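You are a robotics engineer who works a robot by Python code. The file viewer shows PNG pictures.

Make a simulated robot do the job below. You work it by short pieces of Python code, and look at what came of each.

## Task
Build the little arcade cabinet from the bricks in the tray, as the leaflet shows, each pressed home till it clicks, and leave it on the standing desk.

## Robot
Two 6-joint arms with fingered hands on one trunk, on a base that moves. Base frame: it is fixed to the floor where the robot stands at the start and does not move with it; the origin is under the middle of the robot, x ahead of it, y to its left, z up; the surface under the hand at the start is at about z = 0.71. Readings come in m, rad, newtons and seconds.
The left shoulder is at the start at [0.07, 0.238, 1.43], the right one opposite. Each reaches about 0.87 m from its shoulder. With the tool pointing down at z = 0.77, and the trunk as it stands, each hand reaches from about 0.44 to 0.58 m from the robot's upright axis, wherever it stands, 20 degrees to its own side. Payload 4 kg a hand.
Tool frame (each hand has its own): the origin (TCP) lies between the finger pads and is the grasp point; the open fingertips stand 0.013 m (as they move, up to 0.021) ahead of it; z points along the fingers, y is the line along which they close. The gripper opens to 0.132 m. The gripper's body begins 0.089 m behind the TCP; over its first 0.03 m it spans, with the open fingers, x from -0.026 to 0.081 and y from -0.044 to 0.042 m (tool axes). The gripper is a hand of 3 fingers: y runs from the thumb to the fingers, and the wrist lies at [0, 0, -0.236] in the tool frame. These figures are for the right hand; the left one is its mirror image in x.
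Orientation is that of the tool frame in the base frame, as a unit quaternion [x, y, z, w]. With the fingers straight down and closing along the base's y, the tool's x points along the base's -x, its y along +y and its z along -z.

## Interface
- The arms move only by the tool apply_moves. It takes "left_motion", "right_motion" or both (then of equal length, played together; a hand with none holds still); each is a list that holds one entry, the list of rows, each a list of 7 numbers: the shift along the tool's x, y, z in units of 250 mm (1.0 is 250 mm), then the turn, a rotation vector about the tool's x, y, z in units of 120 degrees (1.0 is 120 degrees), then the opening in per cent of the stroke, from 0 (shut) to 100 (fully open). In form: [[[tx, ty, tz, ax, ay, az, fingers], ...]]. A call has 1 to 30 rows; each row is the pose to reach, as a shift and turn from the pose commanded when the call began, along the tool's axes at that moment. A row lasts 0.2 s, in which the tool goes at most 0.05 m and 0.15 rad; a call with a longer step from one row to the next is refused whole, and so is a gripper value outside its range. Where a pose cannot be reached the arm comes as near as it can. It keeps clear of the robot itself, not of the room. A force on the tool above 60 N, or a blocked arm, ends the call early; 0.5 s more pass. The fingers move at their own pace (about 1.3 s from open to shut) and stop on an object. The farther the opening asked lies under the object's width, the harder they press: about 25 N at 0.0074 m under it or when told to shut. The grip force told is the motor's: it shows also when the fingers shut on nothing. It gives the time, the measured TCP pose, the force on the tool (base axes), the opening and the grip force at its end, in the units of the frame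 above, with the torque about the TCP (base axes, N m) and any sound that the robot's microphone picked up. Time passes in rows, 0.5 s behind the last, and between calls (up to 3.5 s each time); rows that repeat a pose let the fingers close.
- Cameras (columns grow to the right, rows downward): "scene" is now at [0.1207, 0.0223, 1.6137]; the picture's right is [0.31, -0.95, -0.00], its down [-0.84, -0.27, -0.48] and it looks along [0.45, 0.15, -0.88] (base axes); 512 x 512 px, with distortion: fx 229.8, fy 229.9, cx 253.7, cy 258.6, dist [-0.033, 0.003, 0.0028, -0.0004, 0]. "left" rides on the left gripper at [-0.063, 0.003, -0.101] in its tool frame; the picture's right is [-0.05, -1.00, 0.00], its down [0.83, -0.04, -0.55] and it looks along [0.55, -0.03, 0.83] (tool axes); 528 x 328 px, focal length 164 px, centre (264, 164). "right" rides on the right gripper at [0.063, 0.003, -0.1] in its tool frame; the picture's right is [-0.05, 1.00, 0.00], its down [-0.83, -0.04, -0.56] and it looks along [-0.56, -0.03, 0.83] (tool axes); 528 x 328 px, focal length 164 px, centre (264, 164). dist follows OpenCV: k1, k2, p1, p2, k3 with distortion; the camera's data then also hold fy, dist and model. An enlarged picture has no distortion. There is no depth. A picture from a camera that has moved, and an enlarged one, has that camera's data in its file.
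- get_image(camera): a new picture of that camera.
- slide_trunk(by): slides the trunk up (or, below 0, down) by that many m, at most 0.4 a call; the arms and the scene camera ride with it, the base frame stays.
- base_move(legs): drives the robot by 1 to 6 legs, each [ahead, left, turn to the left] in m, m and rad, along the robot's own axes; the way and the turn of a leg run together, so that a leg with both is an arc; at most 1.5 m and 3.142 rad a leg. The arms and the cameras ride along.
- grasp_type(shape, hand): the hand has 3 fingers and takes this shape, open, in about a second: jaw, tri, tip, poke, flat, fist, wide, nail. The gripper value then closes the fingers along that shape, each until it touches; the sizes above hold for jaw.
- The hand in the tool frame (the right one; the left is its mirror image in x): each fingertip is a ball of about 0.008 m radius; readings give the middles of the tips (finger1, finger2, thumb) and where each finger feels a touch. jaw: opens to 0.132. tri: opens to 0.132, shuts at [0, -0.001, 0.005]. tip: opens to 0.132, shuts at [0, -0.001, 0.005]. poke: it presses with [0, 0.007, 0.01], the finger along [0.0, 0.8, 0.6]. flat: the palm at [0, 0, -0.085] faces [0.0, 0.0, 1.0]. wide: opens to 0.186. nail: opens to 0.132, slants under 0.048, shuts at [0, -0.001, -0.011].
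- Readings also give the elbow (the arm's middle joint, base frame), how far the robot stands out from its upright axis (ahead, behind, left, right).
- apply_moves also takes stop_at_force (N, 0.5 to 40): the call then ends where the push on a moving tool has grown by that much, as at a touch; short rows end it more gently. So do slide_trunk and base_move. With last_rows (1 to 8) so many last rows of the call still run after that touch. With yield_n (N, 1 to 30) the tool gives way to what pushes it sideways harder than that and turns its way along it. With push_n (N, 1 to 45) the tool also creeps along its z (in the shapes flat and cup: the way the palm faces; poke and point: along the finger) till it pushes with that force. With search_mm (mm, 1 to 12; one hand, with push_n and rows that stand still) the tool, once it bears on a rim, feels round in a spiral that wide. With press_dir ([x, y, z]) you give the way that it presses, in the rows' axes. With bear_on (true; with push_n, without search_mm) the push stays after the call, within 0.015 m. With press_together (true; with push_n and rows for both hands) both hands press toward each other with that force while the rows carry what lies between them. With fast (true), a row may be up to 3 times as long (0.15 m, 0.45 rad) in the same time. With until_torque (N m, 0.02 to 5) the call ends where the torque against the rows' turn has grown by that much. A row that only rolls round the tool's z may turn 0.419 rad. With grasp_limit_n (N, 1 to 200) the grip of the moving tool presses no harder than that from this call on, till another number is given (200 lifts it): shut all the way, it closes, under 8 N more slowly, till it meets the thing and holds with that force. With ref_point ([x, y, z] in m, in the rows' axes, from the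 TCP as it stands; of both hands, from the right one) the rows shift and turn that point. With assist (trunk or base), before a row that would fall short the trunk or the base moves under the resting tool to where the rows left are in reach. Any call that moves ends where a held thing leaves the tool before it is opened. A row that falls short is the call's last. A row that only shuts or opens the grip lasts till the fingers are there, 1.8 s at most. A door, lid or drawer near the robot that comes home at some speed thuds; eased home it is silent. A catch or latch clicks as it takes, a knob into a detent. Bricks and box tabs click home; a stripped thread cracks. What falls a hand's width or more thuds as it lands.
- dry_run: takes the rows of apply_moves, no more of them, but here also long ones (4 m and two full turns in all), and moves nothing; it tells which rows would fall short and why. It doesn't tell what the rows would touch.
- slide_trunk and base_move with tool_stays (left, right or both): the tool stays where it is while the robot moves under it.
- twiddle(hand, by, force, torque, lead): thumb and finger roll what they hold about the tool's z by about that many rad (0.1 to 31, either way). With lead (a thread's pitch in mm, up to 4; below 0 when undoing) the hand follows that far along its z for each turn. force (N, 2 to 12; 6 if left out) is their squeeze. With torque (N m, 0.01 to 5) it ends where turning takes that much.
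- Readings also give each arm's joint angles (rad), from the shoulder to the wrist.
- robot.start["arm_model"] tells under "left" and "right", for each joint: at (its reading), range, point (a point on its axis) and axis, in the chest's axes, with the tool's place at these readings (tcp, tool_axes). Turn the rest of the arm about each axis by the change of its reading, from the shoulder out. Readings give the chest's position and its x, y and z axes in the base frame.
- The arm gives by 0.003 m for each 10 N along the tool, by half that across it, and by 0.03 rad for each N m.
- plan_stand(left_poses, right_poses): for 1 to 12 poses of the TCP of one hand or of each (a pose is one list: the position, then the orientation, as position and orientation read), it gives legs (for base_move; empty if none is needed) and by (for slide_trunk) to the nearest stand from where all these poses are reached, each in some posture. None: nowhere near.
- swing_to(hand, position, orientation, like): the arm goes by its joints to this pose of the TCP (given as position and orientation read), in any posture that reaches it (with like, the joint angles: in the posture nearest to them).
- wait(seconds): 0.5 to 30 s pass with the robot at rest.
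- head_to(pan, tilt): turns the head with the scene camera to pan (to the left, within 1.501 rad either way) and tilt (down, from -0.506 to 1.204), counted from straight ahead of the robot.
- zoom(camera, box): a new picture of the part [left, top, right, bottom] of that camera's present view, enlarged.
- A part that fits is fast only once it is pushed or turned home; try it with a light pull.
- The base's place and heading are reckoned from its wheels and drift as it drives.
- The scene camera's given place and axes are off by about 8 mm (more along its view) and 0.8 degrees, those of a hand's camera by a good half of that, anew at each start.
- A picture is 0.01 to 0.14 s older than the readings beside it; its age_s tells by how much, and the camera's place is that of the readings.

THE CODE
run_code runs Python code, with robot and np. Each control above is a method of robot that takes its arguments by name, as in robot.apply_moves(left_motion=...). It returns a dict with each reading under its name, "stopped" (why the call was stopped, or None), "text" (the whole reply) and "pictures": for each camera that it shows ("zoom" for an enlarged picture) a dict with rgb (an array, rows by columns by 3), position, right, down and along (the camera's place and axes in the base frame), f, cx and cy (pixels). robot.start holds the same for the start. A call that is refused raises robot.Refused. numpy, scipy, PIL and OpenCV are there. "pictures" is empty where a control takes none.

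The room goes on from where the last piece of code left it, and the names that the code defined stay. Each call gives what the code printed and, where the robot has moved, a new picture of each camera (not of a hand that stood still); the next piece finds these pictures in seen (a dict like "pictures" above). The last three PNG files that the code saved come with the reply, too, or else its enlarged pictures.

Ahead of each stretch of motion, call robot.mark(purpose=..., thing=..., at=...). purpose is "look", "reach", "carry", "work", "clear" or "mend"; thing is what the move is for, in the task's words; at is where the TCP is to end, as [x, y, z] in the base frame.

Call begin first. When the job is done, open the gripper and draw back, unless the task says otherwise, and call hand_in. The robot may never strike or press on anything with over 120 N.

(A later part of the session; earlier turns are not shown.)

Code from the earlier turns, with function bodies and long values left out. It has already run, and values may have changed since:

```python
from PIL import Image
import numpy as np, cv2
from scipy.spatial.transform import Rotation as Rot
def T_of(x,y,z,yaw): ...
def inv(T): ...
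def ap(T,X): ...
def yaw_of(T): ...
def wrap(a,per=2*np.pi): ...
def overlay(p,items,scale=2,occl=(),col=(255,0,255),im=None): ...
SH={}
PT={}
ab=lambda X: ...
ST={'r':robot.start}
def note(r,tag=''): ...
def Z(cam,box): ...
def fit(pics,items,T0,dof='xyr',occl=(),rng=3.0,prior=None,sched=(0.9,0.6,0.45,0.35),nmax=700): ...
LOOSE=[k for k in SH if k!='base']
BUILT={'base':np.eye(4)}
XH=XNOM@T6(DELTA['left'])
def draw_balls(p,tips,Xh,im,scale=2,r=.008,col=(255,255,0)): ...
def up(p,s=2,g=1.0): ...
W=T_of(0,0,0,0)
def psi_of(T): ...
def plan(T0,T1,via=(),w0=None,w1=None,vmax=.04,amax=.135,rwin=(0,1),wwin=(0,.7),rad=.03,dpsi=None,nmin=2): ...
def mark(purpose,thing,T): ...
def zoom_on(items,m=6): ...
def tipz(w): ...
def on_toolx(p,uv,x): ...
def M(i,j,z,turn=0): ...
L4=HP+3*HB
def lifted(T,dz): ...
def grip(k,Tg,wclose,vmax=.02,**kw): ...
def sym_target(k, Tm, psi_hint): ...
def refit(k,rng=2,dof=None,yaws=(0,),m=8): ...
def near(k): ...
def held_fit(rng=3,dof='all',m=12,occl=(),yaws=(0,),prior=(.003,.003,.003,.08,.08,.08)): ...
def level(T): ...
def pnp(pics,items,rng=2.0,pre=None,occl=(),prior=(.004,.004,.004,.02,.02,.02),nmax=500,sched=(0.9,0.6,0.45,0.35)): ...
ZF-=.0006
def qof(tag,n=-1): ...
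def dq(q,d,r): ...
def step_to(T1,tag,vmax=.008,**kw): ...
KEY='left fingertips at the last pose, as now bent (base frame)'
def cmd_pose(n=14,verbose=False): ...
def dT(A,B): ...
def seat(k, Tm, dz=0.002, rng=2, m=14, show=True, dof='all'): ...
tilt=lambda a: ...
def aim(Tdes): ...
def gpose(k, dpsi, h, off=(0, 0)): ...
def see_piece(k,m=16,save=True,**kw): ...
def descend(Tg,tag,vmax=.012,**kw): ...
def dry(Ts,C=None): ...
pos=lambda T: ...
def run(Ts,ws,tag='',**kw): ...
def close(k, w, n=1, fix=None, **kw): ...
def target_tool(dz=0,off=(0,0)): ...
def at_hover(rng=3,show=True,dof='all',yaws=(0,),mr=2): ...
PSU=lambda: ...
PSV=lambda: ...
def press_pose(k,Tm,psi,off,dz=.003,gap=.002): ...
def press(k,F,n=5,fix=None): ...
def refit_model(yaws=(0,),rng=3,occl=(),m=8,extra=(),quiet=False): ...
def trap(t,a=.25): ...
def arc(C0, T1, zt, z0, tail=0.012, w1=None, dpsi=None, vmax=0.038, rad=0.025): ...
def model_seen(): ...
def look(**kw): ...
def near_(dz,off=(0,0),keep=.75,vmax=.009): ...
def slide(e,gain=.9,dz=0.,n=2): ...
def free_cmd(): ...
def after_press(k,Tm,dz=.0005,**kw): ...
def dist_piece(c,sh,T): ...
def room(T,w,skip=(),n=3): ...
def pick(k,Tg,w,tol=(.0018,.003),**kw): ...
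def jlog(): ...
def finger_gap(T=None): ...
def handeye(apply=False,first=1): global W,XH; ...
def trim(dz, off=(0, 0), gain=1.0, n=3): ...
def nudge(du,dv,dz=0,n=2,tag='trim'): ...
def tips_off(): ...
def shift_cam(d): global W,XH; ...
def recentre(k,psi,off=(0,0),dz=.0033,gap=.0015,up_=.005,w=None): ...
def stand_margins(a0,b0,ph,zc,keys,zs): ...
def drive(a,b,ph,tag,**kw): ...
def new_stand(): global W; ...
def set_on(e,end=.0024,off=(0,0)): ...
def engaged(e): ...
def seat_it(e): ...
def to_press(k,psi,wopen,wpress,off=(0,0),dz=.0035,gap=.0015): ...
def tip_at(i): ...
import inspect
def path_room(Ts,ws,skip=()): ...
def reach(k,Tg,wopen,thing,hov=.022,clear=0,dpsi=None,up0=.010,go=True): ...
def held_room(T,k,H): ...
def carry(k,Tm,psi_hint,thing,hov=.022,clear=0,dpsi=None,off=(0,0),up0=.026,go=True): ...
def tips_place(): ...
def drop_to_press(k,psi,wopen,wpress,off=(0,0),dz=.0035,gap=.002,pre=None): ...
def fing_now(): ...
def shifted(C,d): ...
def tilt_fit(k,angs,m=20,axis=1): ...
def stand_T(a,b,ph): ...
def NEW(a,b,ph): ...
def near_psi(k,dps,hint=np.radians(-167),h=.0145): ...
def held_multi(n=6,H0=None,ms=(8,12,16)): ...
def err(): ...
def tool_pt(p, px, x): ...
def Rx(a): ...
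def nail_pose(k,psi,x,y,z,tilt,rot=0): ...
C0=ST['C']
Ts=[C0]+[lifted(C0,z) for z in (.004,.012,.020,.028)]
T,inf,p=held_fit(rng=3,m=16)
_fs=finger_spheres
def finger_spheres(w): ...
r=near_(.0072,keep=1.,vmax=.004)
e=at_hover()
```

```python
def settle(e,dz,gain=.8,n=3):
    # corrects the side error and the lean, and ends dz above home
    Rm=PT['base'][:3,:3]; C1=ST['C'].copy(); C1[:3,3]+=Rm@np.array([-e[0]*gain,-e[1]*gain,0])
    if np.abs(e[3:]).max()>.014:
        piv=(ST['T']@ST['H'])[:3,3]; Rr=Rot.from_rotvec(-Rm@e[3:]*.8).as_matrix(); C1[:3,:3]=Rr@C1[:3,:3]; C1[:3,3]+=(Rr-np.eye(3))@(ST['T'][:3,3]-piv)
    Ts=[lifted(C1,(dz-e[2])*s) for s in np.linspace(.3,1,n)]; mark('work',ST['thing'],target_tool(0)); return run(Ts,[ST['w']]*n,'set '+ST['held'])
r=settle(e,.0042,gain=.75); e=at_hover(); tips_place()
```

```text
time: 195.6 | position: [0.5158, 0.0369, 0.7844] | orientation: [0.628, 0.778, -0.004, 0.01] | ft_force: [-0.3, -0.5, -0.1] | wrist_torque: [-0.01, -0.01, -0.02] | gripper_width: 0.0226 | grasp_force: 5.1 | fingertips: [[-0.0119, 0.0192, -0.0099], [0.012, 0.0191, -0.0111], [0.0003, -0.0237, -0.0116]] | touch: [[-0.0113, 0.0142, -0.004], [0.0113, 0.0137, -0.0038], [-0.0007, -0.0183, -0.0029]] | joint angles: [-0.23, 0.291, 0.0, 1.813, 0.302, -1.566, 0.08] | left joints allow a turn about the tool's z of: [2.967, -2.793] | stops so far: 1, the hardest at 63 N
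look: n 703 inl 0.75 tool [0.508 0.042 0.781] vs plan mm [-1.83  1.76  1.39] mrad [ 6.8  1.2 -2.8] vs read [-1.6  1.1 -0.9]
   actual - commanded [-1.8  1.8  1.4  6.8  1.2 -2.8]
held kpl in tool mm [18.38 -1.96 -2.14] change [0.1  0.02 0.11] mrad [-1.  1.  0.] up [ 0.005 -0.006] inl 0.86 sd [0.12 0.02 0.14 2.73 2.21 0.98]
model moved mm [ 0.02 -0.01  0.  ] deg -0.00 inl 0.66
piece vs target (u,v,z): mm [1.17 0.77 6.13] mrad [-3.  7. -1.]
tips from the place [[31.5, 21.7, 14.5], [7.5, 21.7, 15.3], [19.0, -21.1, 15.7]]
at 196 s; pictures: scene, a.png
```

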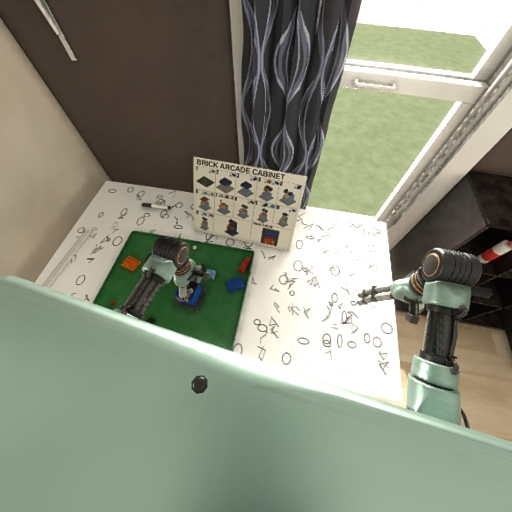

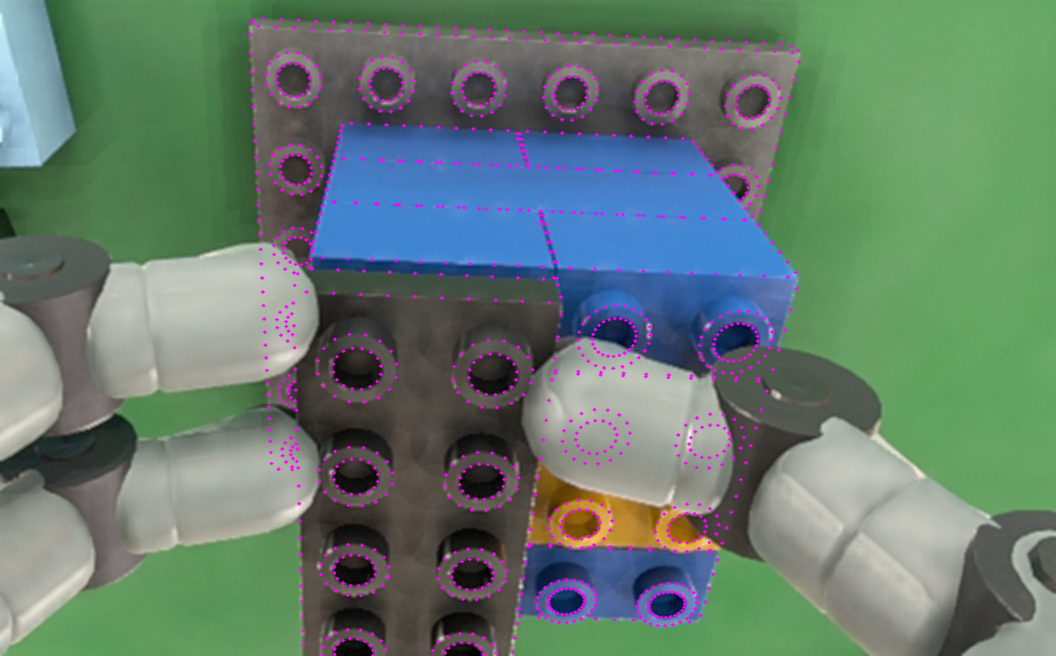

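```python
r=settle(e,.0032,gain=.95); e=at_hover(); tips_place()
```

```text
time: 196.4 | position: [0.5155, 0.0374, 0.7791] | orientation: [0.627, 0.779, -0.004, 0.01] | ft_force: [0.5, 0.3, -0.4] | wrist_torque: [0.0, -0.01, 0.01] | gripper_width: 0.0226 | grasp_force: 5.0 | fingertips: [[-0.0119, 0.0192, -0.0099], [0.012, 0.0191, -0.0111], [0.0003, -0.0237, -0.0116]] | touch: [[-0.0118, 0.0135, -0.0042], [0.0122, 0.013, -0.0036], [-0.0009, -0.0179, -0.0024]] | joint angles: [-0.232, 0.295, 0.0, 1.805, 0.305, -1.555, 0.08] | left joints allow a turn about the tool's z of: [2.967, -2.793] | stops so far: 1, the hardest at 63 N
look: n 715 inl 0.75 tool [0.507 0.044 0.778] vs plan mm [-2.03  2.02  1.49] mrad [ 6.7  0.4 -1.9] vs read [-2.1  0.9  0.2]
   actual - commanded [-2.   2.   1.5  6.7  0.4 -1.9]
held kpl in tool mm [18.29 -1.94 -2.3 ] change [-0.09  0.01 -0.16] mrad [ 1.  1. -1.] up [ 0.005 -0.007] inl 0.85 sd [0.13 0.02 0.15 2.73 2.3  0.97]
model moved mm [-0.    0.02  0.  ] deg 0.01 inl 0.66
piece vs target (u,v,z): mm [-0.13 -0.1   3.46] mrad [-4.  8.  1.]
tips from the place [[30.1, 20.8, 11.7], [6.1, 20.9, 12.5], [17.6, -22.0, 12.9]]
at 196 s; pictures: scene, a.png
```

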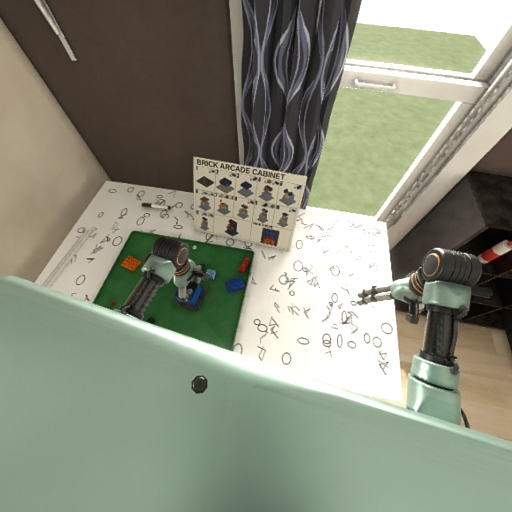

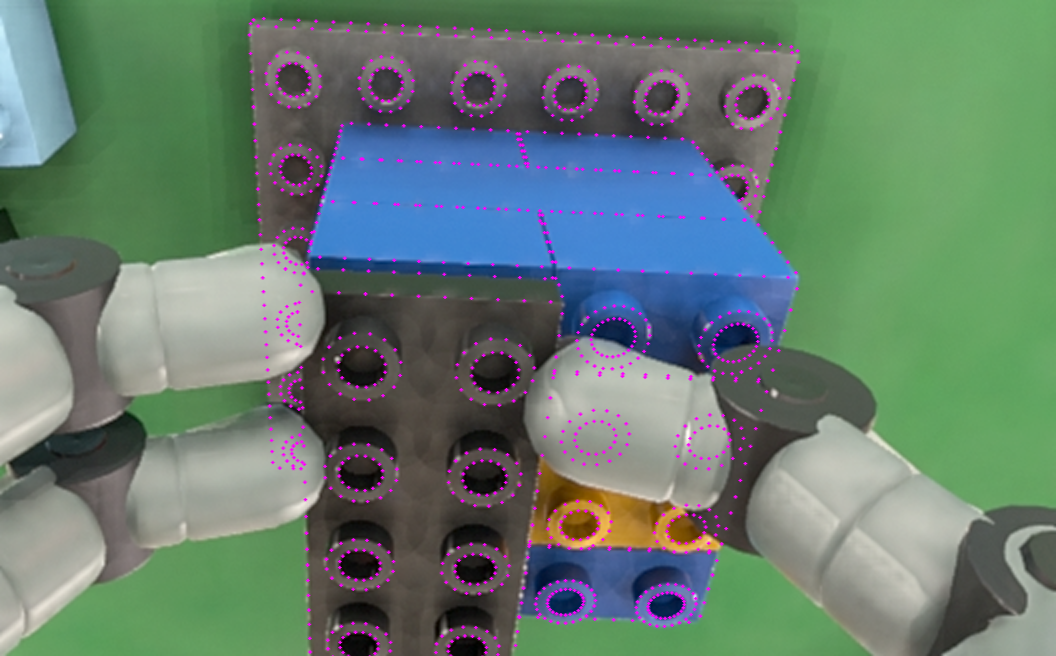

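```python
def nail_to_press(k,psi,wopen,wpress,off=(0,0),dz=.0035,gap=.0025,ztop=None):
    C0=ST['C']; ST['D'][3:]*=.5; A=aim(press_pose(k,ST['Tm'],psi,off,dz,gap)); d=wrap(psi_of(A)-psi_of(C0))
    top=A.copy(); top[2,3]=A[2,3]+.009 if ztop is None else ztop; top[:3,:3]=Rot.from_rotvec([0,0,-d/2]).as_matrix()@A[:3,:3]; top[:2,3]=(A[:2,3]+C0[:2,3])/2
    Ts,ws=plan(C0,top,via=[[*C0[:2,3],C0[2,3]+.02]],w0=wopen,vmax=.014,amax=.145,rad=.008,rwin=(.25,1))
    mark('work',ST['thing'],lifted(A,-.006)); r=run([C0]+Ts,[wopen]+ws,'off '+k,grasp_limit_n=200,quiet=True); ST['held']=None
    r=note(robot.grasp_type(shape='tip',hand='left'),'tip'); ST['w']=.132; ST['shape']='tip'
    Ts,ws=plan(top,A,via=[[*A[:2,3],top[2,3]]],w0=.10,w1=wpress,vmax=.006,amax=.13,rad=.004,rwin=(0,.8),wwin=(0,.3),nmin=9)
    r=run(Ts,ws,'to press '+k); return after_press(k,ST['Tm'],dz=dz,rng=3)
T,e=nail_to_press('kpl',PSU()-np.pi,.040,.016)
```

```text
time: 203.3 | position: [0.5077, 0.053, 0.8081] | orientation: [0.994, 0.11, -0.001, 0.004] | ft_force: [-0.3, 0.8, 0.7] | wrist_torque: [-0.01, 0.03, 0.0] | gripper_width: 0.0215 | grasp_force: 17.5 | fingertips: [[-0.0126, 0.0118, 0.0043], [0.0123, 0.0117, 0.0037], [-0.0003, -0.0195, 0.0024]] | joint angles: [-0.244, 0.384, 0.0, 1.883, 0.38, -1.614, -1.436] | left joints allow a turn about the tool's z of: [1.571, -4.363] | stops so far: 1, the hardest at 63 N
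look: n 1475 inl 0.68 tool [0.502 0.059 0.806] vs plan mm [-1.31  0.63  0.18] mrad [-3.2 -1.7 -0.5] vs read [-0.5  1.9 -0.1]
model moved mm [-0.   -0.01  0.  ] deg -0.17 inl 0.76
look: n 1475 inl 0.70 tool [0.502 0.06  0.806] vs plan mm [ 0.    0.04 -0.04] mrad [ 0.1  0.2 -0.2] vs read [-0.5  1.9 -0.2]
   actual - commanded [-1.3  0.7  0.1 -3.2 -1.5 -0.7]
model moved mm [-0.01  0.03  0.  ] deg 0.01 inl 0.76
kpl seat: mm [0.01 0.3  3.13] mrad [ 5. -2. -3.] inl 0.93 sd [0.04 0.12 0.22 6.85 7.07 3.02]
tips in model frame, from the place: [[13.3, -12.2, 24.8], [13.1, 12.7, 25.4], [-18.0, 0.0, 26.5]]
at 203 s; pictures: scene, left, a.png
```

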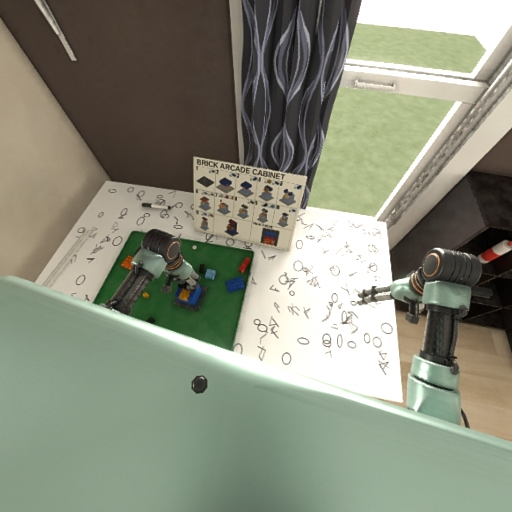

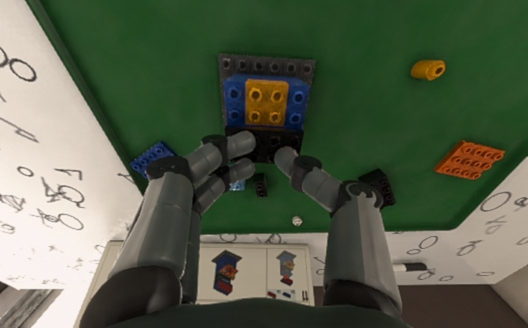

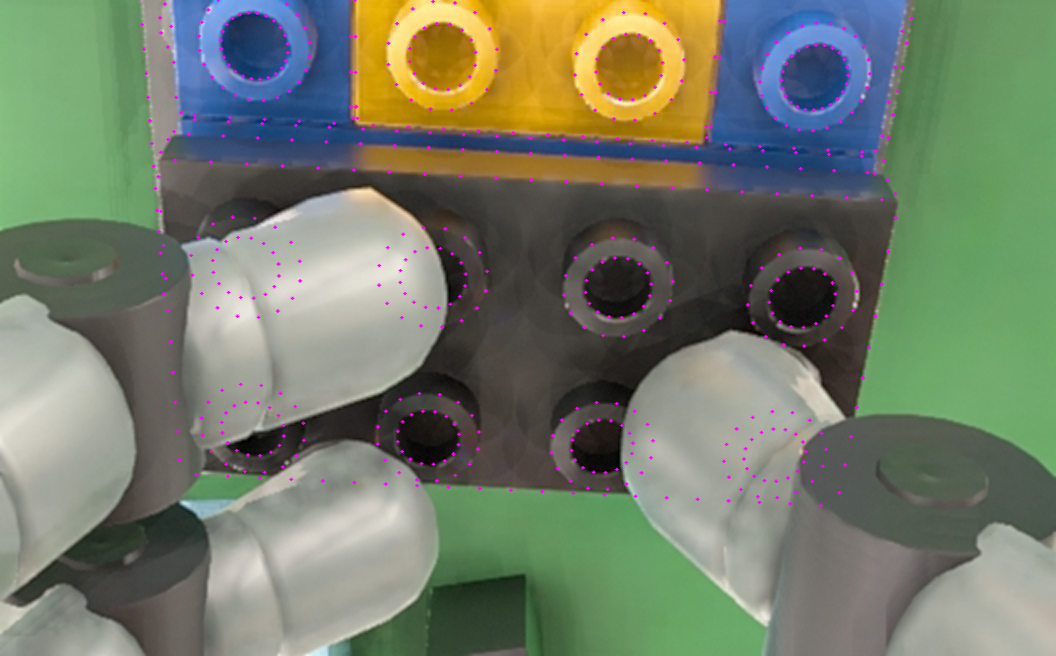

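```python
def tips_now():
    d=robot.dry_run(left_motion=[[[0,0,0,0,0,0,ST['w']/.132*100]]]); return ap(inv(ST['C'])@W,np.array(d[KEY]))
tp=tips_now(); print((tp*1000).round(1))
r=press('kpl',32,n=6); T,e=after_press('kpl',ST['Tm'])
```

```text
[[-12.6  11.4   4.3]
 [ 11.7  12.7   4.3]
 [ -0.7 -18.8   2.2]]
time: 205.0 | position: [0.5082, 0.0518, 0.8019] | orientation: [0.994, 0.109, 0.002, 0.004] | ft_force: [-5.8, 2.4, 31.4] | mean force: [-4.12, 0.86, 21.44] | wrist_torque: [-0.21, 0.05, 0.0] | gripper_width: 0.0144 | grasp_force: 0.2 | fingertips: [[-0.0118, 0.0125, 0.0028], [0.0115, 0.0111, 0.0018], [0.0001, -0.0162, 0.0048]] | touch: [[-0.0086, 0.0098, 0.0121], [0.0084, 0.0087, 0.012], [-0.0041, -0.0192, 0.0142]] | joint angles: [-0.237, 0.375, 0.0, 1.85, 0.375, -1.592, -1.456] | left joints allow a turn about the tool's z of: [1.396, -4.363] | stops so far: 1, the hardest at 63 N
look: n 1470 inl 0.71 tool [0.502 0.059 0.8  ] vs plan mm [0.42 3.33 0.24] mrad [ 0.2 -4.1 -2.2] vs read [ 0.   2.8 -0.2]
   actual - commanded [-0.1  0.2 14.  -7.3 -8.7 -3.7]
model moved mm [-0.02  0.01  0.  ] deg -0.04 inl 0.76
kpl seat: mm [-0.09  0.62  0.26] mrad [15. 23. -3.] inl 0.89 sd [0.03 0.08 0.16 7.07 5.81 2.8 ]
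tips in model frame, from the place: [[14.4, -11.3, 20.0], [13.0, 12.0, 21.2], [-14.3, 0.6, 17.9]]
at 205 s; pictures: scene, left, a.png
```

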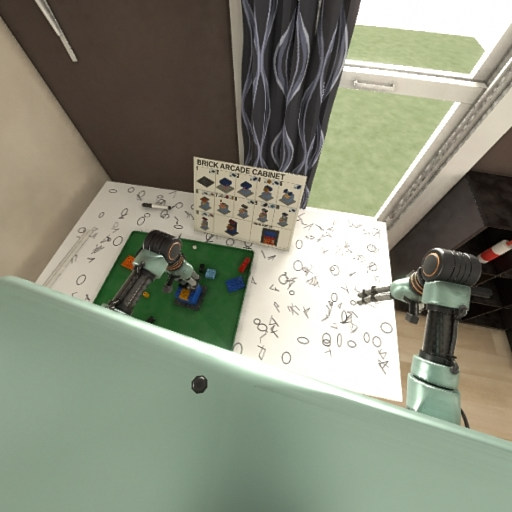

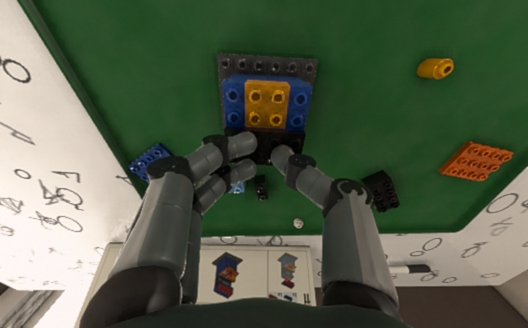

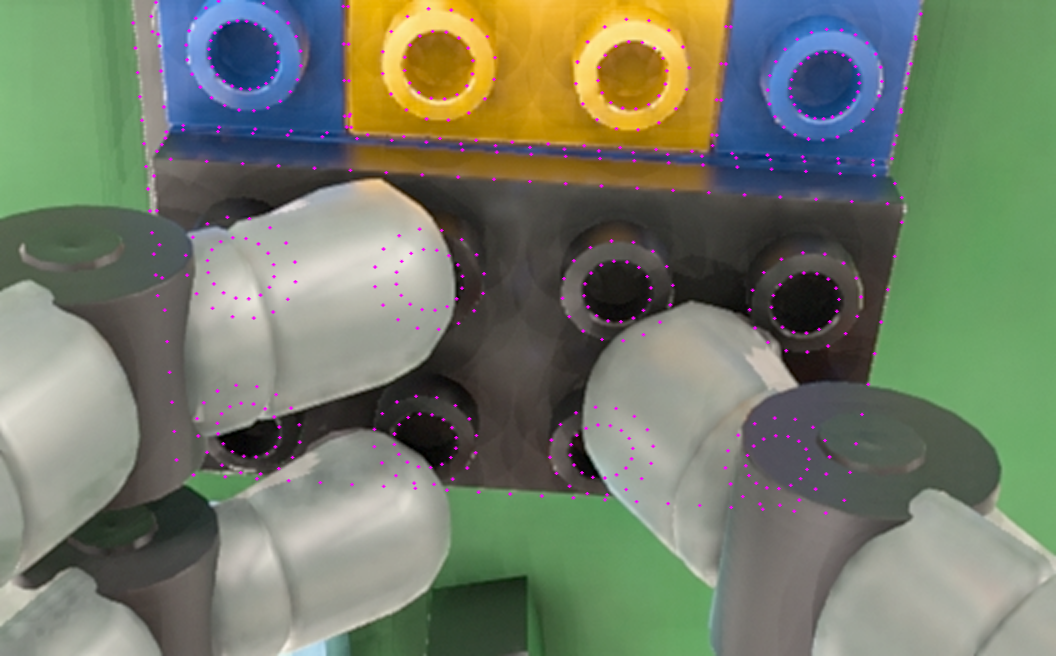

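```python
C0=ST['C']; piv=T_of(0,0,.012,0); Ts=[C0@piv@Rx(-a)@inv(piv) for a in (.025,.05,.07,.07)]
r=run(Ts,[ST['w']]*4,'press kpl',push_n=35); T,e=after_press('kpl',ST['Tm'])
```

```text
time: 206.3 | position: [0.5085, 0.0563, 0.8006] | orientation: [0.994, 0.106, 0.005, 0.037] | ft_force: [-5.3, 6.7, 35.3] | wrist_torque: [-0.29, 0.16, -0.1] | gripper_width: 0.0151 | grasp_force: 0.2 | fingertips: [[-0.0117, 0.0129, 0.0038], [0.0116, 0.0183, 0.0061], [0.0004, -0.0158, 0.004]] | touch: [[-0.0093, 0.0103, 0.0134], [0.0078, 0.02, 0.0141], [0.0012, -0.02, 0.0108]] | joint angles: [-0.239, 0.436, 0.0, 1.829, 0.497, -1.559, -1.452] | left joints allow a turn about the tool's z of: [1.396, -4.363] | heard: click | stops so far: 1, the hardest at 63 N
look: n 1540 inl 0.72 tool [0.501 0.062 0.799] vs plan mm [-0.3   1.58  1.2 ] mrad [ 1.  -2.6 -0.1] vs read [-0.6  1.6  0.3]
   actual - commanded [-0.2  2.3 14.6 -1.  -2.  -7.6]
model moved mm [0.03 0.02 0.  ] deg -0.03 inl 0.76
kpl seat: mm [ 0.09  0.49 -0.92] mrad [ 0. -4. -2.] inl 0.87 sd [0.03 0.11 0.18 7.31 5.96 2.95]
tips in model frame, from the place: [[12.2, -11.1, 19.6], [17.9, 12.2, 17.8], [-16.3, 1.1, 17.3]]
at 206 s; pictures: scene, left, a.png
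```

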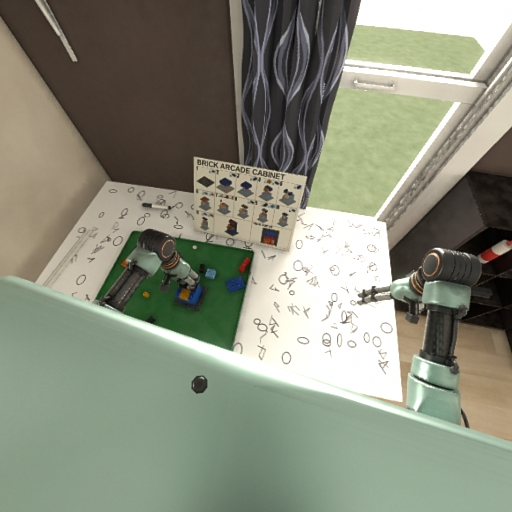

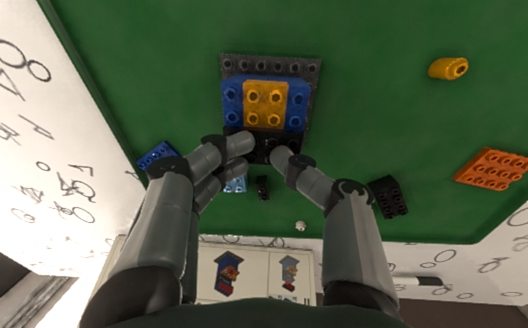

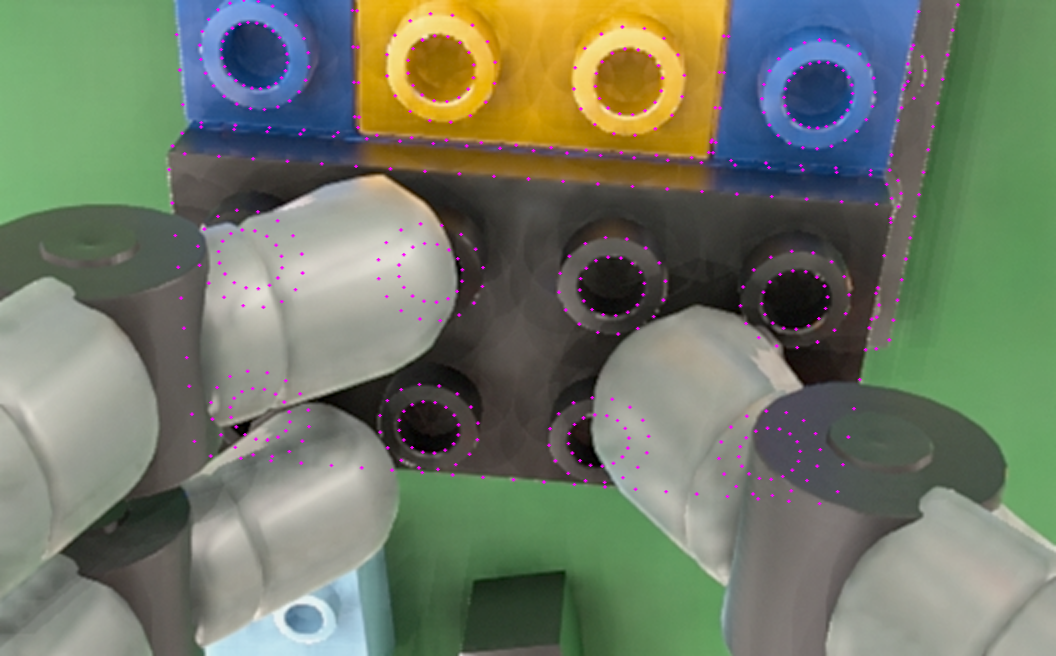

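```python
BUILT['kpl']=ST['Tm'].copy()
def stud_grip(k,hint,x=0,y=0,h=.0116): return near_psi(k,(np.pi/2,-np.pi/2),hint,h=h)@T_of(x,y,0,0)@Rx(-.016)
for w,y in ((.074,0),(.072,.001),(.070,.002)):
    Tg=stud_grip('org',np.radians(-167),.008,y); print(w,y,np.degrees(psi_of(Tg)).round(1),room(Tg,w,skip=['org']),dry([lifted(ST['C'],.03),lifted(Tg,.08),Tg])[:120])
print(Tg[:3,0],PT['base'][:3,1])
Image.fromarray(up(seen['left'],1,.75)).save('a.png')
```

```text
0.074 0 -176.4 [('rim', np.float64(9.4)), ('kbr', np.float64(43.9))] every row is in reach
0.072 0.001 -176.4 [('rim', np.float64(11.3)), ('kbr', np.float64(43.7))] every row is in reach
0.07 0.002 -176.4 [('rim', np.float64(13.2)), ('kbr', np.float64(43.6))] every row is in reach
[0.998 0.063 0.   ] [0.975 0.221 0.   ]
at 206 s; pictures: scene, a.png
```

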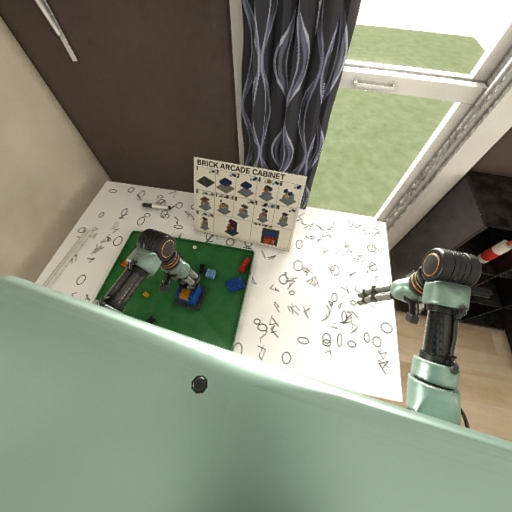

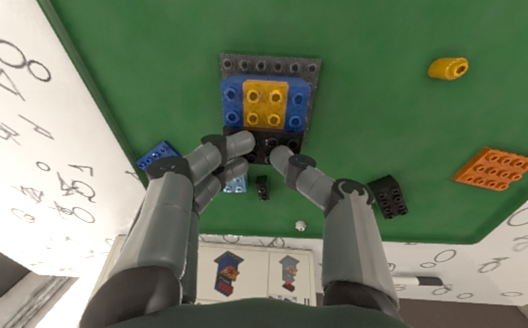

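```python
r=reach('org',stud_grip('org',np.radians(-167),.008,.001),.076,'orange 3x4 plate',hov=.02)
if r: see_piece('org')
```

```text
rows 14 least room on the way ('org', 18.7)
time: 209.5 | position: [0.4929, 0.3445, 0.7497] | orientation: [1.0, 0.028, -0.002, 0.011] | ft_force: [-0.8, -0.3, 0.4] | wrist_torque: [-0.04, -0.01, 0.01] | gripper_width: 0.076 | grasp_force: 0.0 | fingertips: [[-0.0128, 0.0461, 0.0067], [0.0127, 0.0463, 0.0066], [0.0001, -0.047, 0.0039]] | joint angles: [0.276, 0.719, 0.0, 0.684, 0.771, -1.187, -2.307] | left joints allow a turn about the tool's z of: [0.698, -5.236] | stops so far: 1, the hardest at 63 N
look: n 480 inl 0.98 tool [0.486 0.35  0.747] vs plan mm [ 0.31  2.06 -1.84] mrad [-5.9  4.3 -1.9] vs read [ 0.9  2.  -0.3]
   actual - commanded [ 0.3  2.1 -1.8 -5.9  4.3 -1.9]
org moved mm [-0.01  0.    0.  ] deg -0.01 inl 0.99
   in tool mm [-7.96 -0.18 34.5 ]
at 210 s; pictures: scene, left, a.png
```

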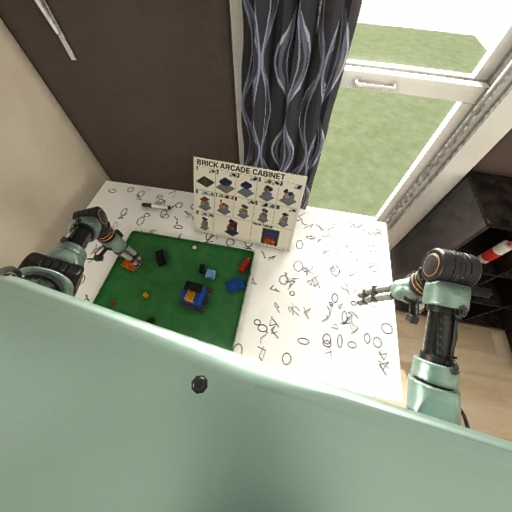

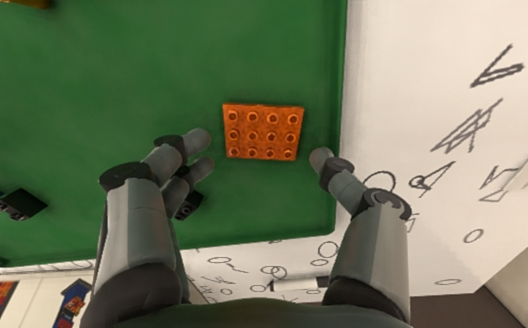

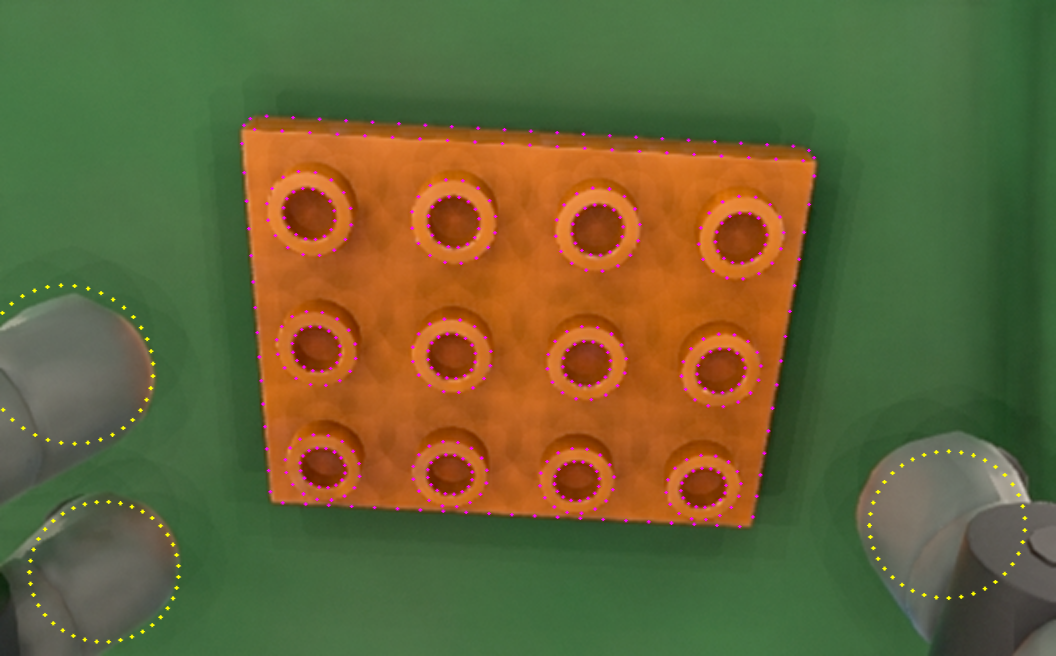

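```python
s=Z('scene',[165,255,255,345]); Image.fromarray(up(s,2,.75)).save('s.png')
```

```text
at 210 s; pictures: s.png
```

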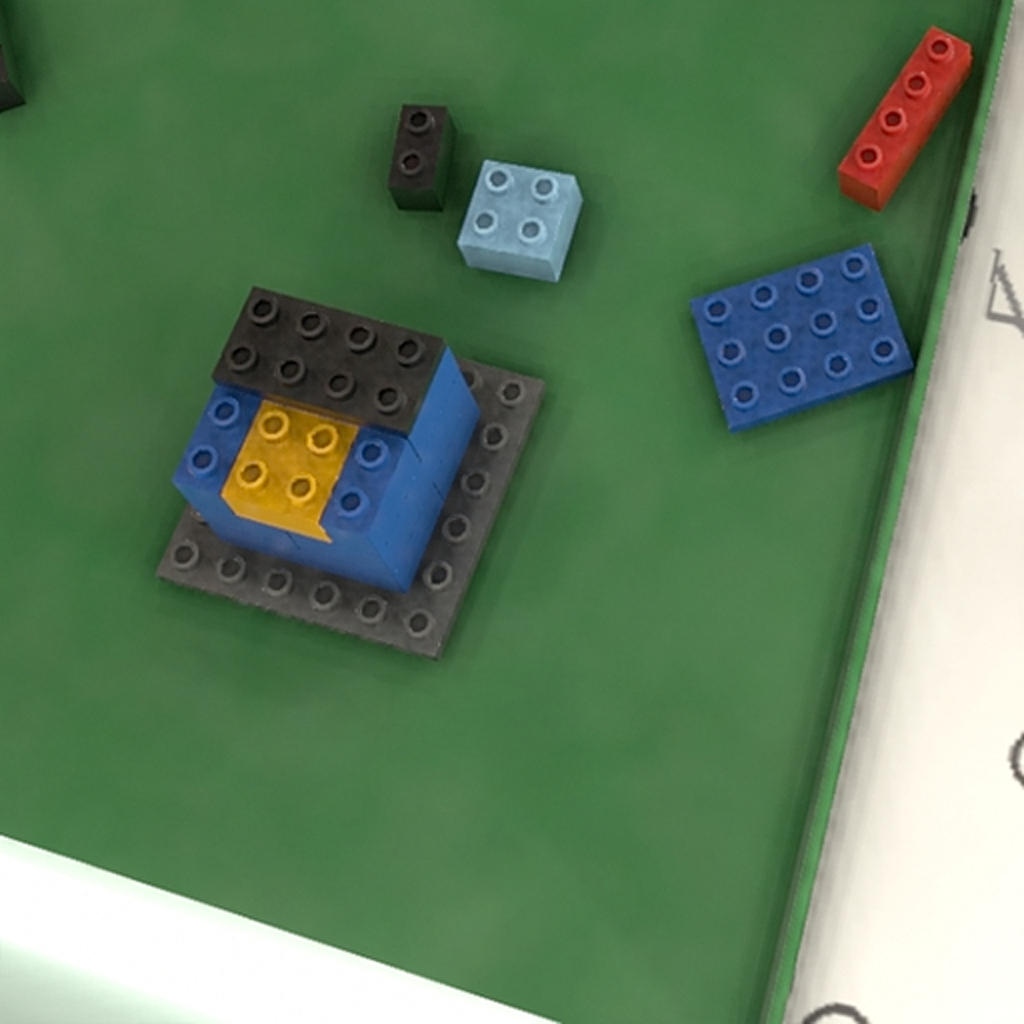

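```python
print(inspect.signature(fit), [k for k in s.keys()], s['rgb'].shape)
def floor_pt(p,px,z,sc=2):
    Rc=np.c_[p['right'],p['down'],p['along']]; d=W[:3,:3]@Rc@np.array([(px[0]/sc-p['cx'])/p['f'],(px[1]/sc-p['cy'])/p['f'],1]); o=ap(W,np.array(p['position'])); return o+d*(z-o[2])/d[2]
sc=1024/s['rgb'].shape[1]
A_,B_,C_=[floor_pt(s,px,ZF+.005,sc) for px in ((158,574),(438,655),(546,380))]; c=(A_+C_)/2; yw=np.arctan2(*(B_-A_)[1::-1]); print(c,np.degrees(yw),np.linalg.norm(B_-A_))
items=[(SH[k],PT[k]) for k in ('k2','lbl','bpl','r14')]
lb=floor_pt(s,(515,205),ZF+.0232,sc); d0=lb[:2]-PT['lbl'][:2,3]; print('scene offset',d0)
Tc,inf=fit([s],items,T_of(d0[0],d0[1],0,0),'xyr',rng=3); print(inf['inl'])
items=[(SH[q],Tq) for q,Tq in BUILT.items()]
Tb,inf=fit([s],items,T_of(c[0],c[1],ZF,yw),'xyr',rng=3); Tb2=inv(Tc)@Tb; print(inf['inl'],(Tb2-PT['base'])[:2,3]*1000,np.degrees(yaw_of(Tb2)),ab(Tb2[:2,3]))
Image.fromarray(overlay(s,[(sh,Tb@Tq) for sh,Tq in items]+[(SH[k],Tc@PT[k]) for k in ('k2','lbl','bpl','r14')],im=up(s,2,.75))).save('s.png')
```

```text
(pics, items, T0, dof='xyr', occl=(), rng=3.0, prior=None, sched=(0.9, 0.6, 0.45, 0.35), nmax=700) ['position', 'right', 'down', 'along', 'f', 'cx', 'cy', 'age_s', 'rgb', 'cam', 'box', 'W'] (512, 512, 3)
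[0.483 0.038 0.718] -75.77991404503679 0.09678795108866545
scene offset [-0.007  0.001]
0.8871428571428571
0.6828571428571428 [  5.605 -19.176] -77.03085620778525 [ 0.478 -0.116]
at 210 s; pictures: s.png
```

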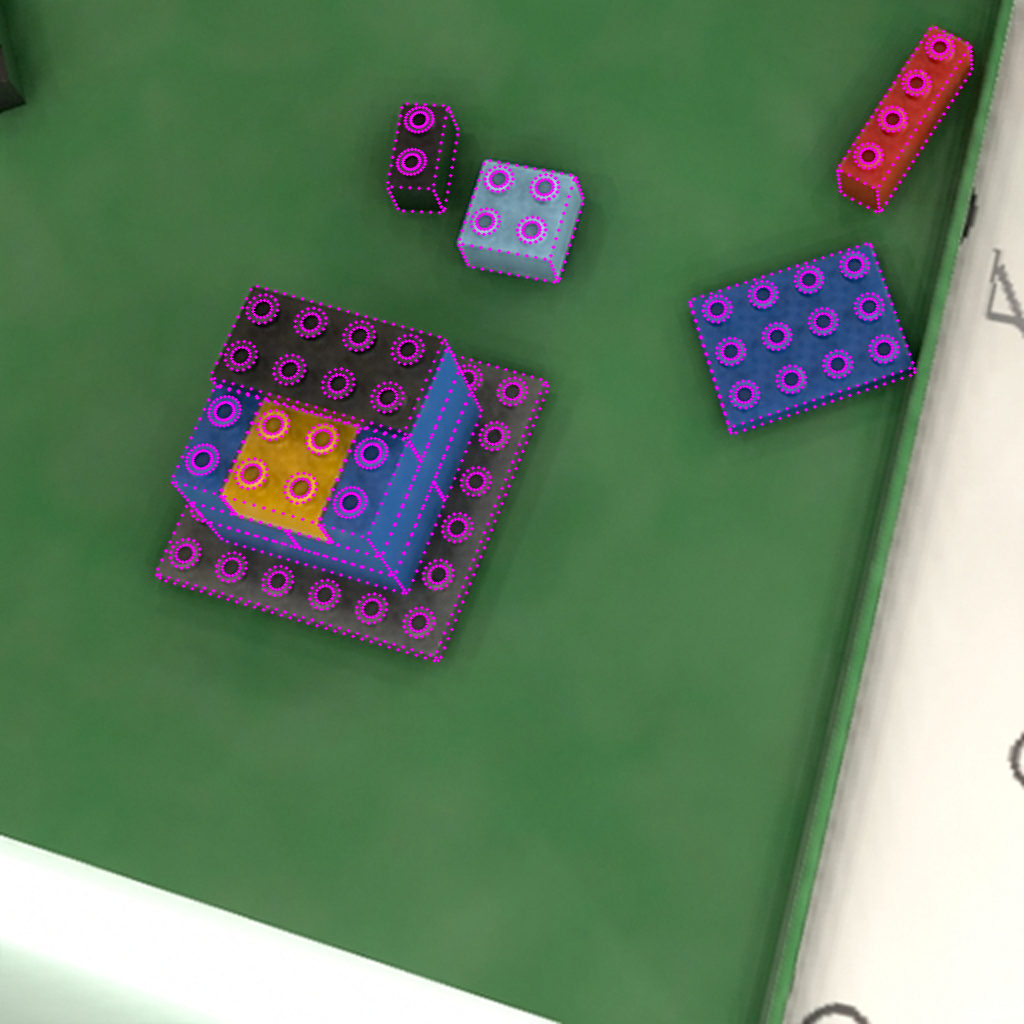

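```python
PT['base']=Tb2; TSC=Tc.copy()
def scene_model(rng=6,save=True):
    # the model's place from the head camera, against the pieces that still lie loose
    g=robot.get_image(camera='scene')['pictures']['scene']; X_=ap(inv(W),PT['base'][:3,3]+[0,0,.03])-np.array(g['position']); u=g['cx']+g['f']*(X_@g['right'])/(X_@g['along']); v=g['cy']+g['f']*(X_@g['down'])/(X_@g['along'])
    s=Z('scene',[u-40,v-40,u+40,v+40]); items=[(SH[q],Tq) for q,Tq in BUILT.items()]; best=None
    for du,dv in ((0,0),(.008,0),(-.008,0),(.016,0),(0,.008),(0,-.008)):
        Tb,inf=fit([s],items,TSC@PT['base']@T_of(du,dv,0,0),'xyr',rng=rng)
        if best is None or inf['inl']>best[1]['inl']: best=(Tb,inf)
    Tb,inf=best; T2=inv(TSC)@Tb; print('scene: model moved mm',((T2-PT['base'])[:2,3]*1000).round(1),'deg %.1f inl %.2f'%(np.degrees(wrap(yaw_of(T2)-yaw_of(PT['base']))),inf['inl']))
    if save: Image.fromarray(overlay(s,[(sh,Tb@Tq) for sh,Tq in items],im=up(s,2,.75))).save('s.png')
    if inf['inl']>.5 and np.linalg.norm((T2-PT['base'])[:2,3])>.002: PT['base']=T2
Tg=stud_grip('org',np.radians(-167),.008,.001,h=.0118); r=descend(Tg,'down org',vmax=.009); see_piece('org')
print((ap(inv(PT['org'])@ST['T'],np.array(r['left_fingertips']))*1000).round(1))
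```

```text
time: 210.5 | position: [0.4953, 0.3443, 0.7325] | orientation: [1.0, 0.028, 0.002, 0.008] | ft_force: [0.6, 0.1, -0.3] | wrist_torque: [-0.05, 0.02, -0.01] | gripper_width: 0.076 | grasp_force: 0.1 | fingertips: [[-0.0128, 0.0461, 0.0067], [0.0127, 0.0463, 0.0066], [0.0001, -0.047, 0.0039]] | joint angles: [0.342, 0.686, 0.0, 0.55, 0.745, -1.119, -2.372] | left joints allow a turn about the tool's z of: [0.524, -5.236] | stops so far: 1, the hardest at 63 N
look: n 470 inl 0.98 tool [0.487 0.35  0.73 ] vs plan mm [ 1.13  3.04 -1.09] mrad [-9.3  3.3 -3.7] vs read [-0.5  1.7 -0.7]
   actual - commanded [ 1.1  3.  -1.1 -9.3  3.3 -3.7]
org moved mm [ 0.01 -0.01  0.  ] deg -0.01 inl 0.97
   in tool mm [-8.88 -0.38 17.24]
[[ 46.3  -4.   11.4]
 [ 46.5  21.5  11.6]
 [-46.9   9.   12.4]]
at 210 s; pictures: scene, left, a.png
```

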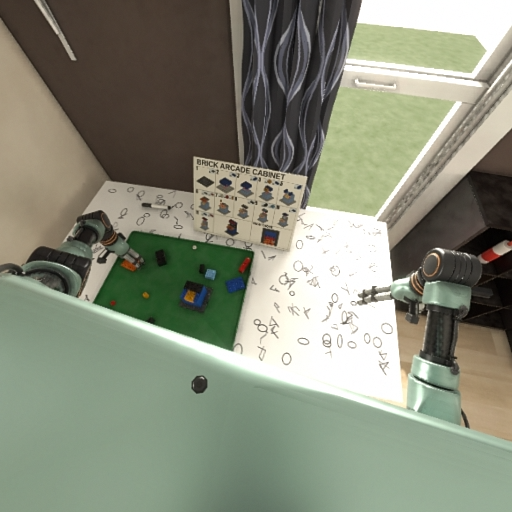

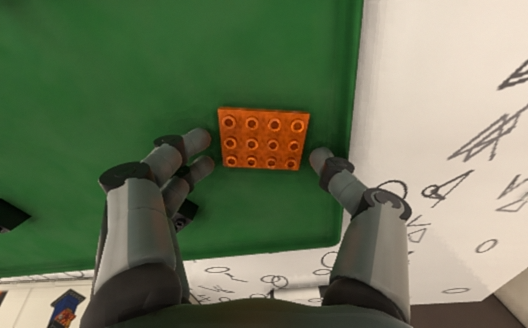

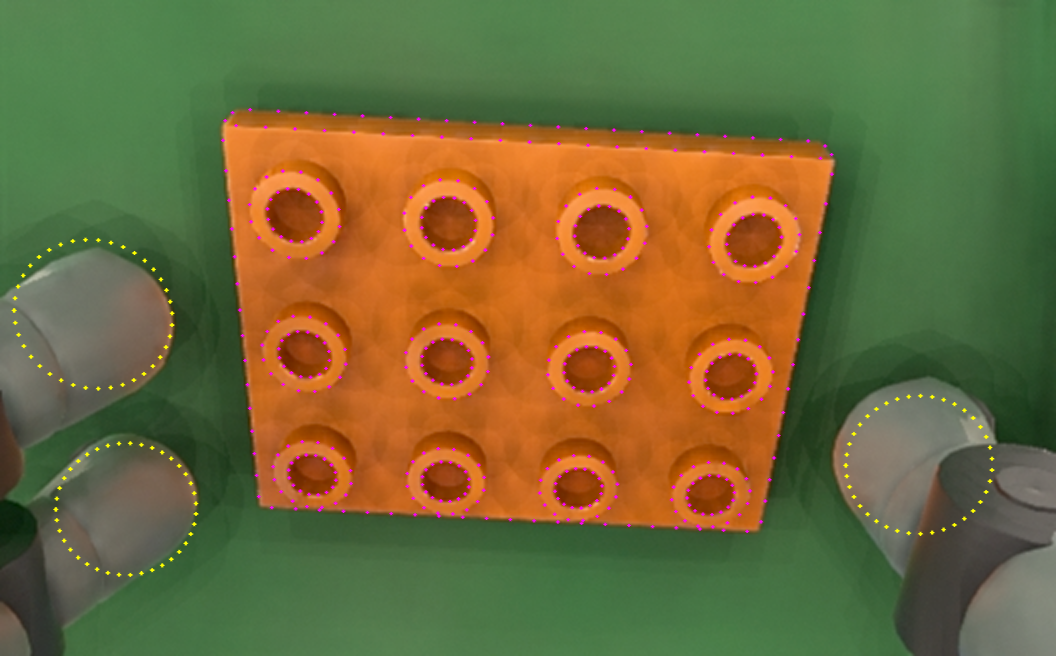

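```python
Tg=stud_grip('org',np.radians(-167),.008,.0012,h=.0112); print((Tg-ST['T'])[:3,3]*1000)
C1=aim(Tg); r=run([C1,C1],[ST['w']]*2,'sink org',quiet=True); ST['T']=Tg.copy()
r=close('org',.038); print((ap(inv(ST['H']),np.array(r['left_fingertips']))*1000).round(1))
```

```text
[-0.796 -1.19  -1.354]
time: 212.0 | position: [0.4941, 0.3415, 0.731] | orientation: [1.0, 0.028, 0.003, 0.003] | ft_force: [0.0, 0.2, 1.5] | mean force: [0.11, -0.05, 1.09] | wrist_torque: [0.05, -0.02, 0.04] | gripper_width: 0.0548 | grasp_force: 4.3 | fingertips: [[-0.0115, 0.0358, 0.0052], [0.0119, 0.0365, 0.0059], [0.0008, -0.0367, 0.0041]] | touch: [[-0.0122, 0.0319, 0.0105], [0.0106, 0.0323, 0.01], [-0.0003, -0.0306, 0.0103]] | joint angles: [0.309, 0.686, 0.0, 0.597, 0.747, -1.115, -2.344] | left joints allow a turn about the tool's z of: [0.524, -5.236] | stops so far: 1, the hardest at 63 N
look: n 0 inl 0.00 tool [0.486 0.346 0.729] vs plan mm [ 0.11 -2.72  0.08] mrad [10.2 -5.2 -0.8] vs read [ 0.  0. -0.]
   actual - commanded [ 1.2  0.3 -1.   0.9 -1.9 -4.6]
held org in tool mm [-8.01  0.24 16.28] change [0.03 4.25 0.37] mrad [3. 2. 3.] up [-0.001 -0.003] inl 0.97 sd [0.01 0.03 0.06 1.68 2.08 0.92]
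[[ 35.5  -3.5  11.4]
 [ 36.1  19.9  10.8]
 [-37.1   8.7  11.9]]
at 212 s; pictures: scene, left, a.png
```

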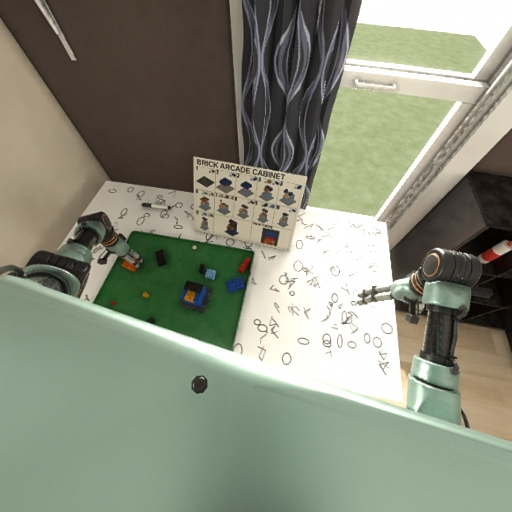

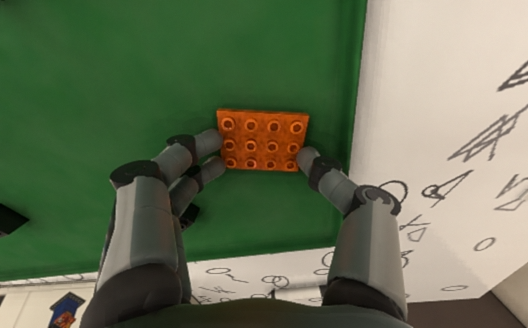

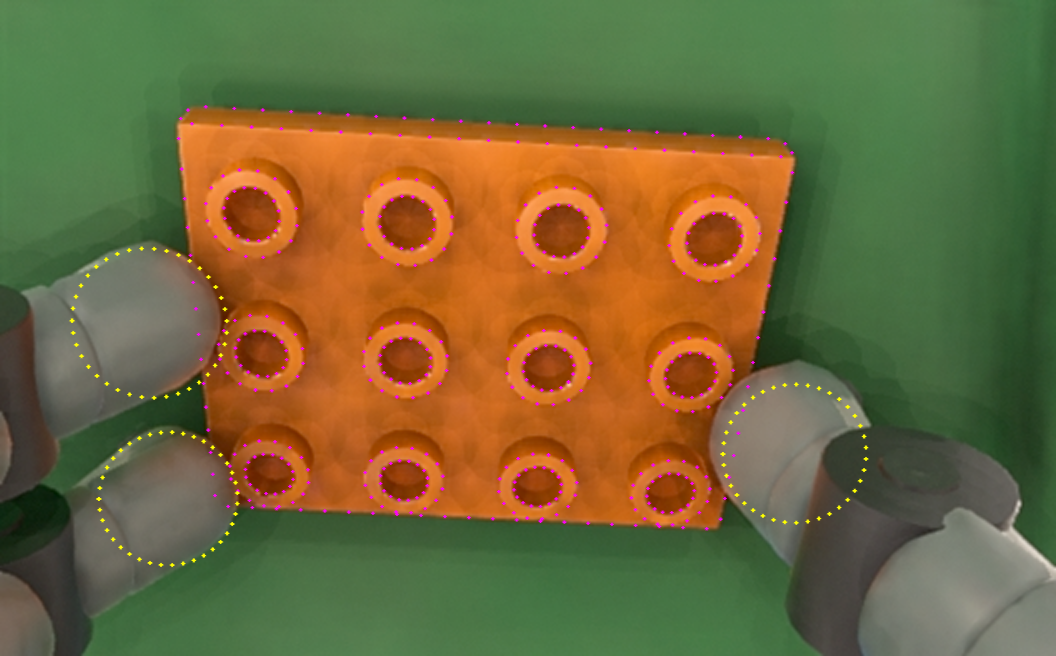

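```python
PT['org']=T_of(*(ST['T']@ST['H'])[:2,3],ZF,yaw_of(ST['T']@ST['H'])); LOOSE.append('org'); ST['held']=None
C0=ST['C']; C1=C0@Rx(-.005); mark('mend',ST['thing'],lifted(ST['T'],-.002))
r=run([C0,lifted(C1,-.001)],[.072]*2,'reopen org',quiet=True)
r=run([ST['C']]*4,[.072]*4,'tips down',push_n=4); see_piece('org')
print((ap(inv(PT['org'])@ST['T'],np.array(r['left_fingertips']))*1000).round(1))
```

```text
time: 214.9 | position: [0.4946, 0.3428, 0.7289] | orientation: [1.0, 0.028, 0.001, 0.005] | ft_force: [-0.5, -0.4, 3.5] | mean force: [-0.99, -0.19, 3.56] | wrist_torque: [0.08, 0.08, 0.06] | gripper_width: 0.0712 | grasp_force: 0.0 | fingertips: [[-0.0118, 0.0434, 0.0052], [0.0109, 0.0444, 0.0046], [-0.0004, -0.0454, 0.0037]] | touch: [[-0.0124, 0.0448, 0.0136], [0.0109, 0.0448, 0.0142], [-0.0013, -0.0501, 0.0128]] | joint angles: [0.344, 0.679, 0.0, 0.543, 0.735, -1.105, -2.368] | left joints allow a turn about the tool's z of: [0.524, -5.236] | stops so far: 1, the hardest at 63 N
look: n 474 inl 0.98 tool [0.486 0.346 0.727] vs plan mm [ 0.19 -0.59  0.36] mrad [-1.   1.5  1.5] vs read [ 0.1 -0.7  0.5]
   actual - commanded [-0.   1.   1.8  4.5  3.4 -2.1]
org moved mm [ 0.   -0.01  0.  ] deg -0.03 inl 0.99
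   in tool mm [-8.05  0.34 13.94]
[[ 43.   -3.6   9.2]
 [ 43.9  19.1   9.8]
 [-45.9   7.5   9.7]]
at 215 s; pictures: scene, left, a.png
```

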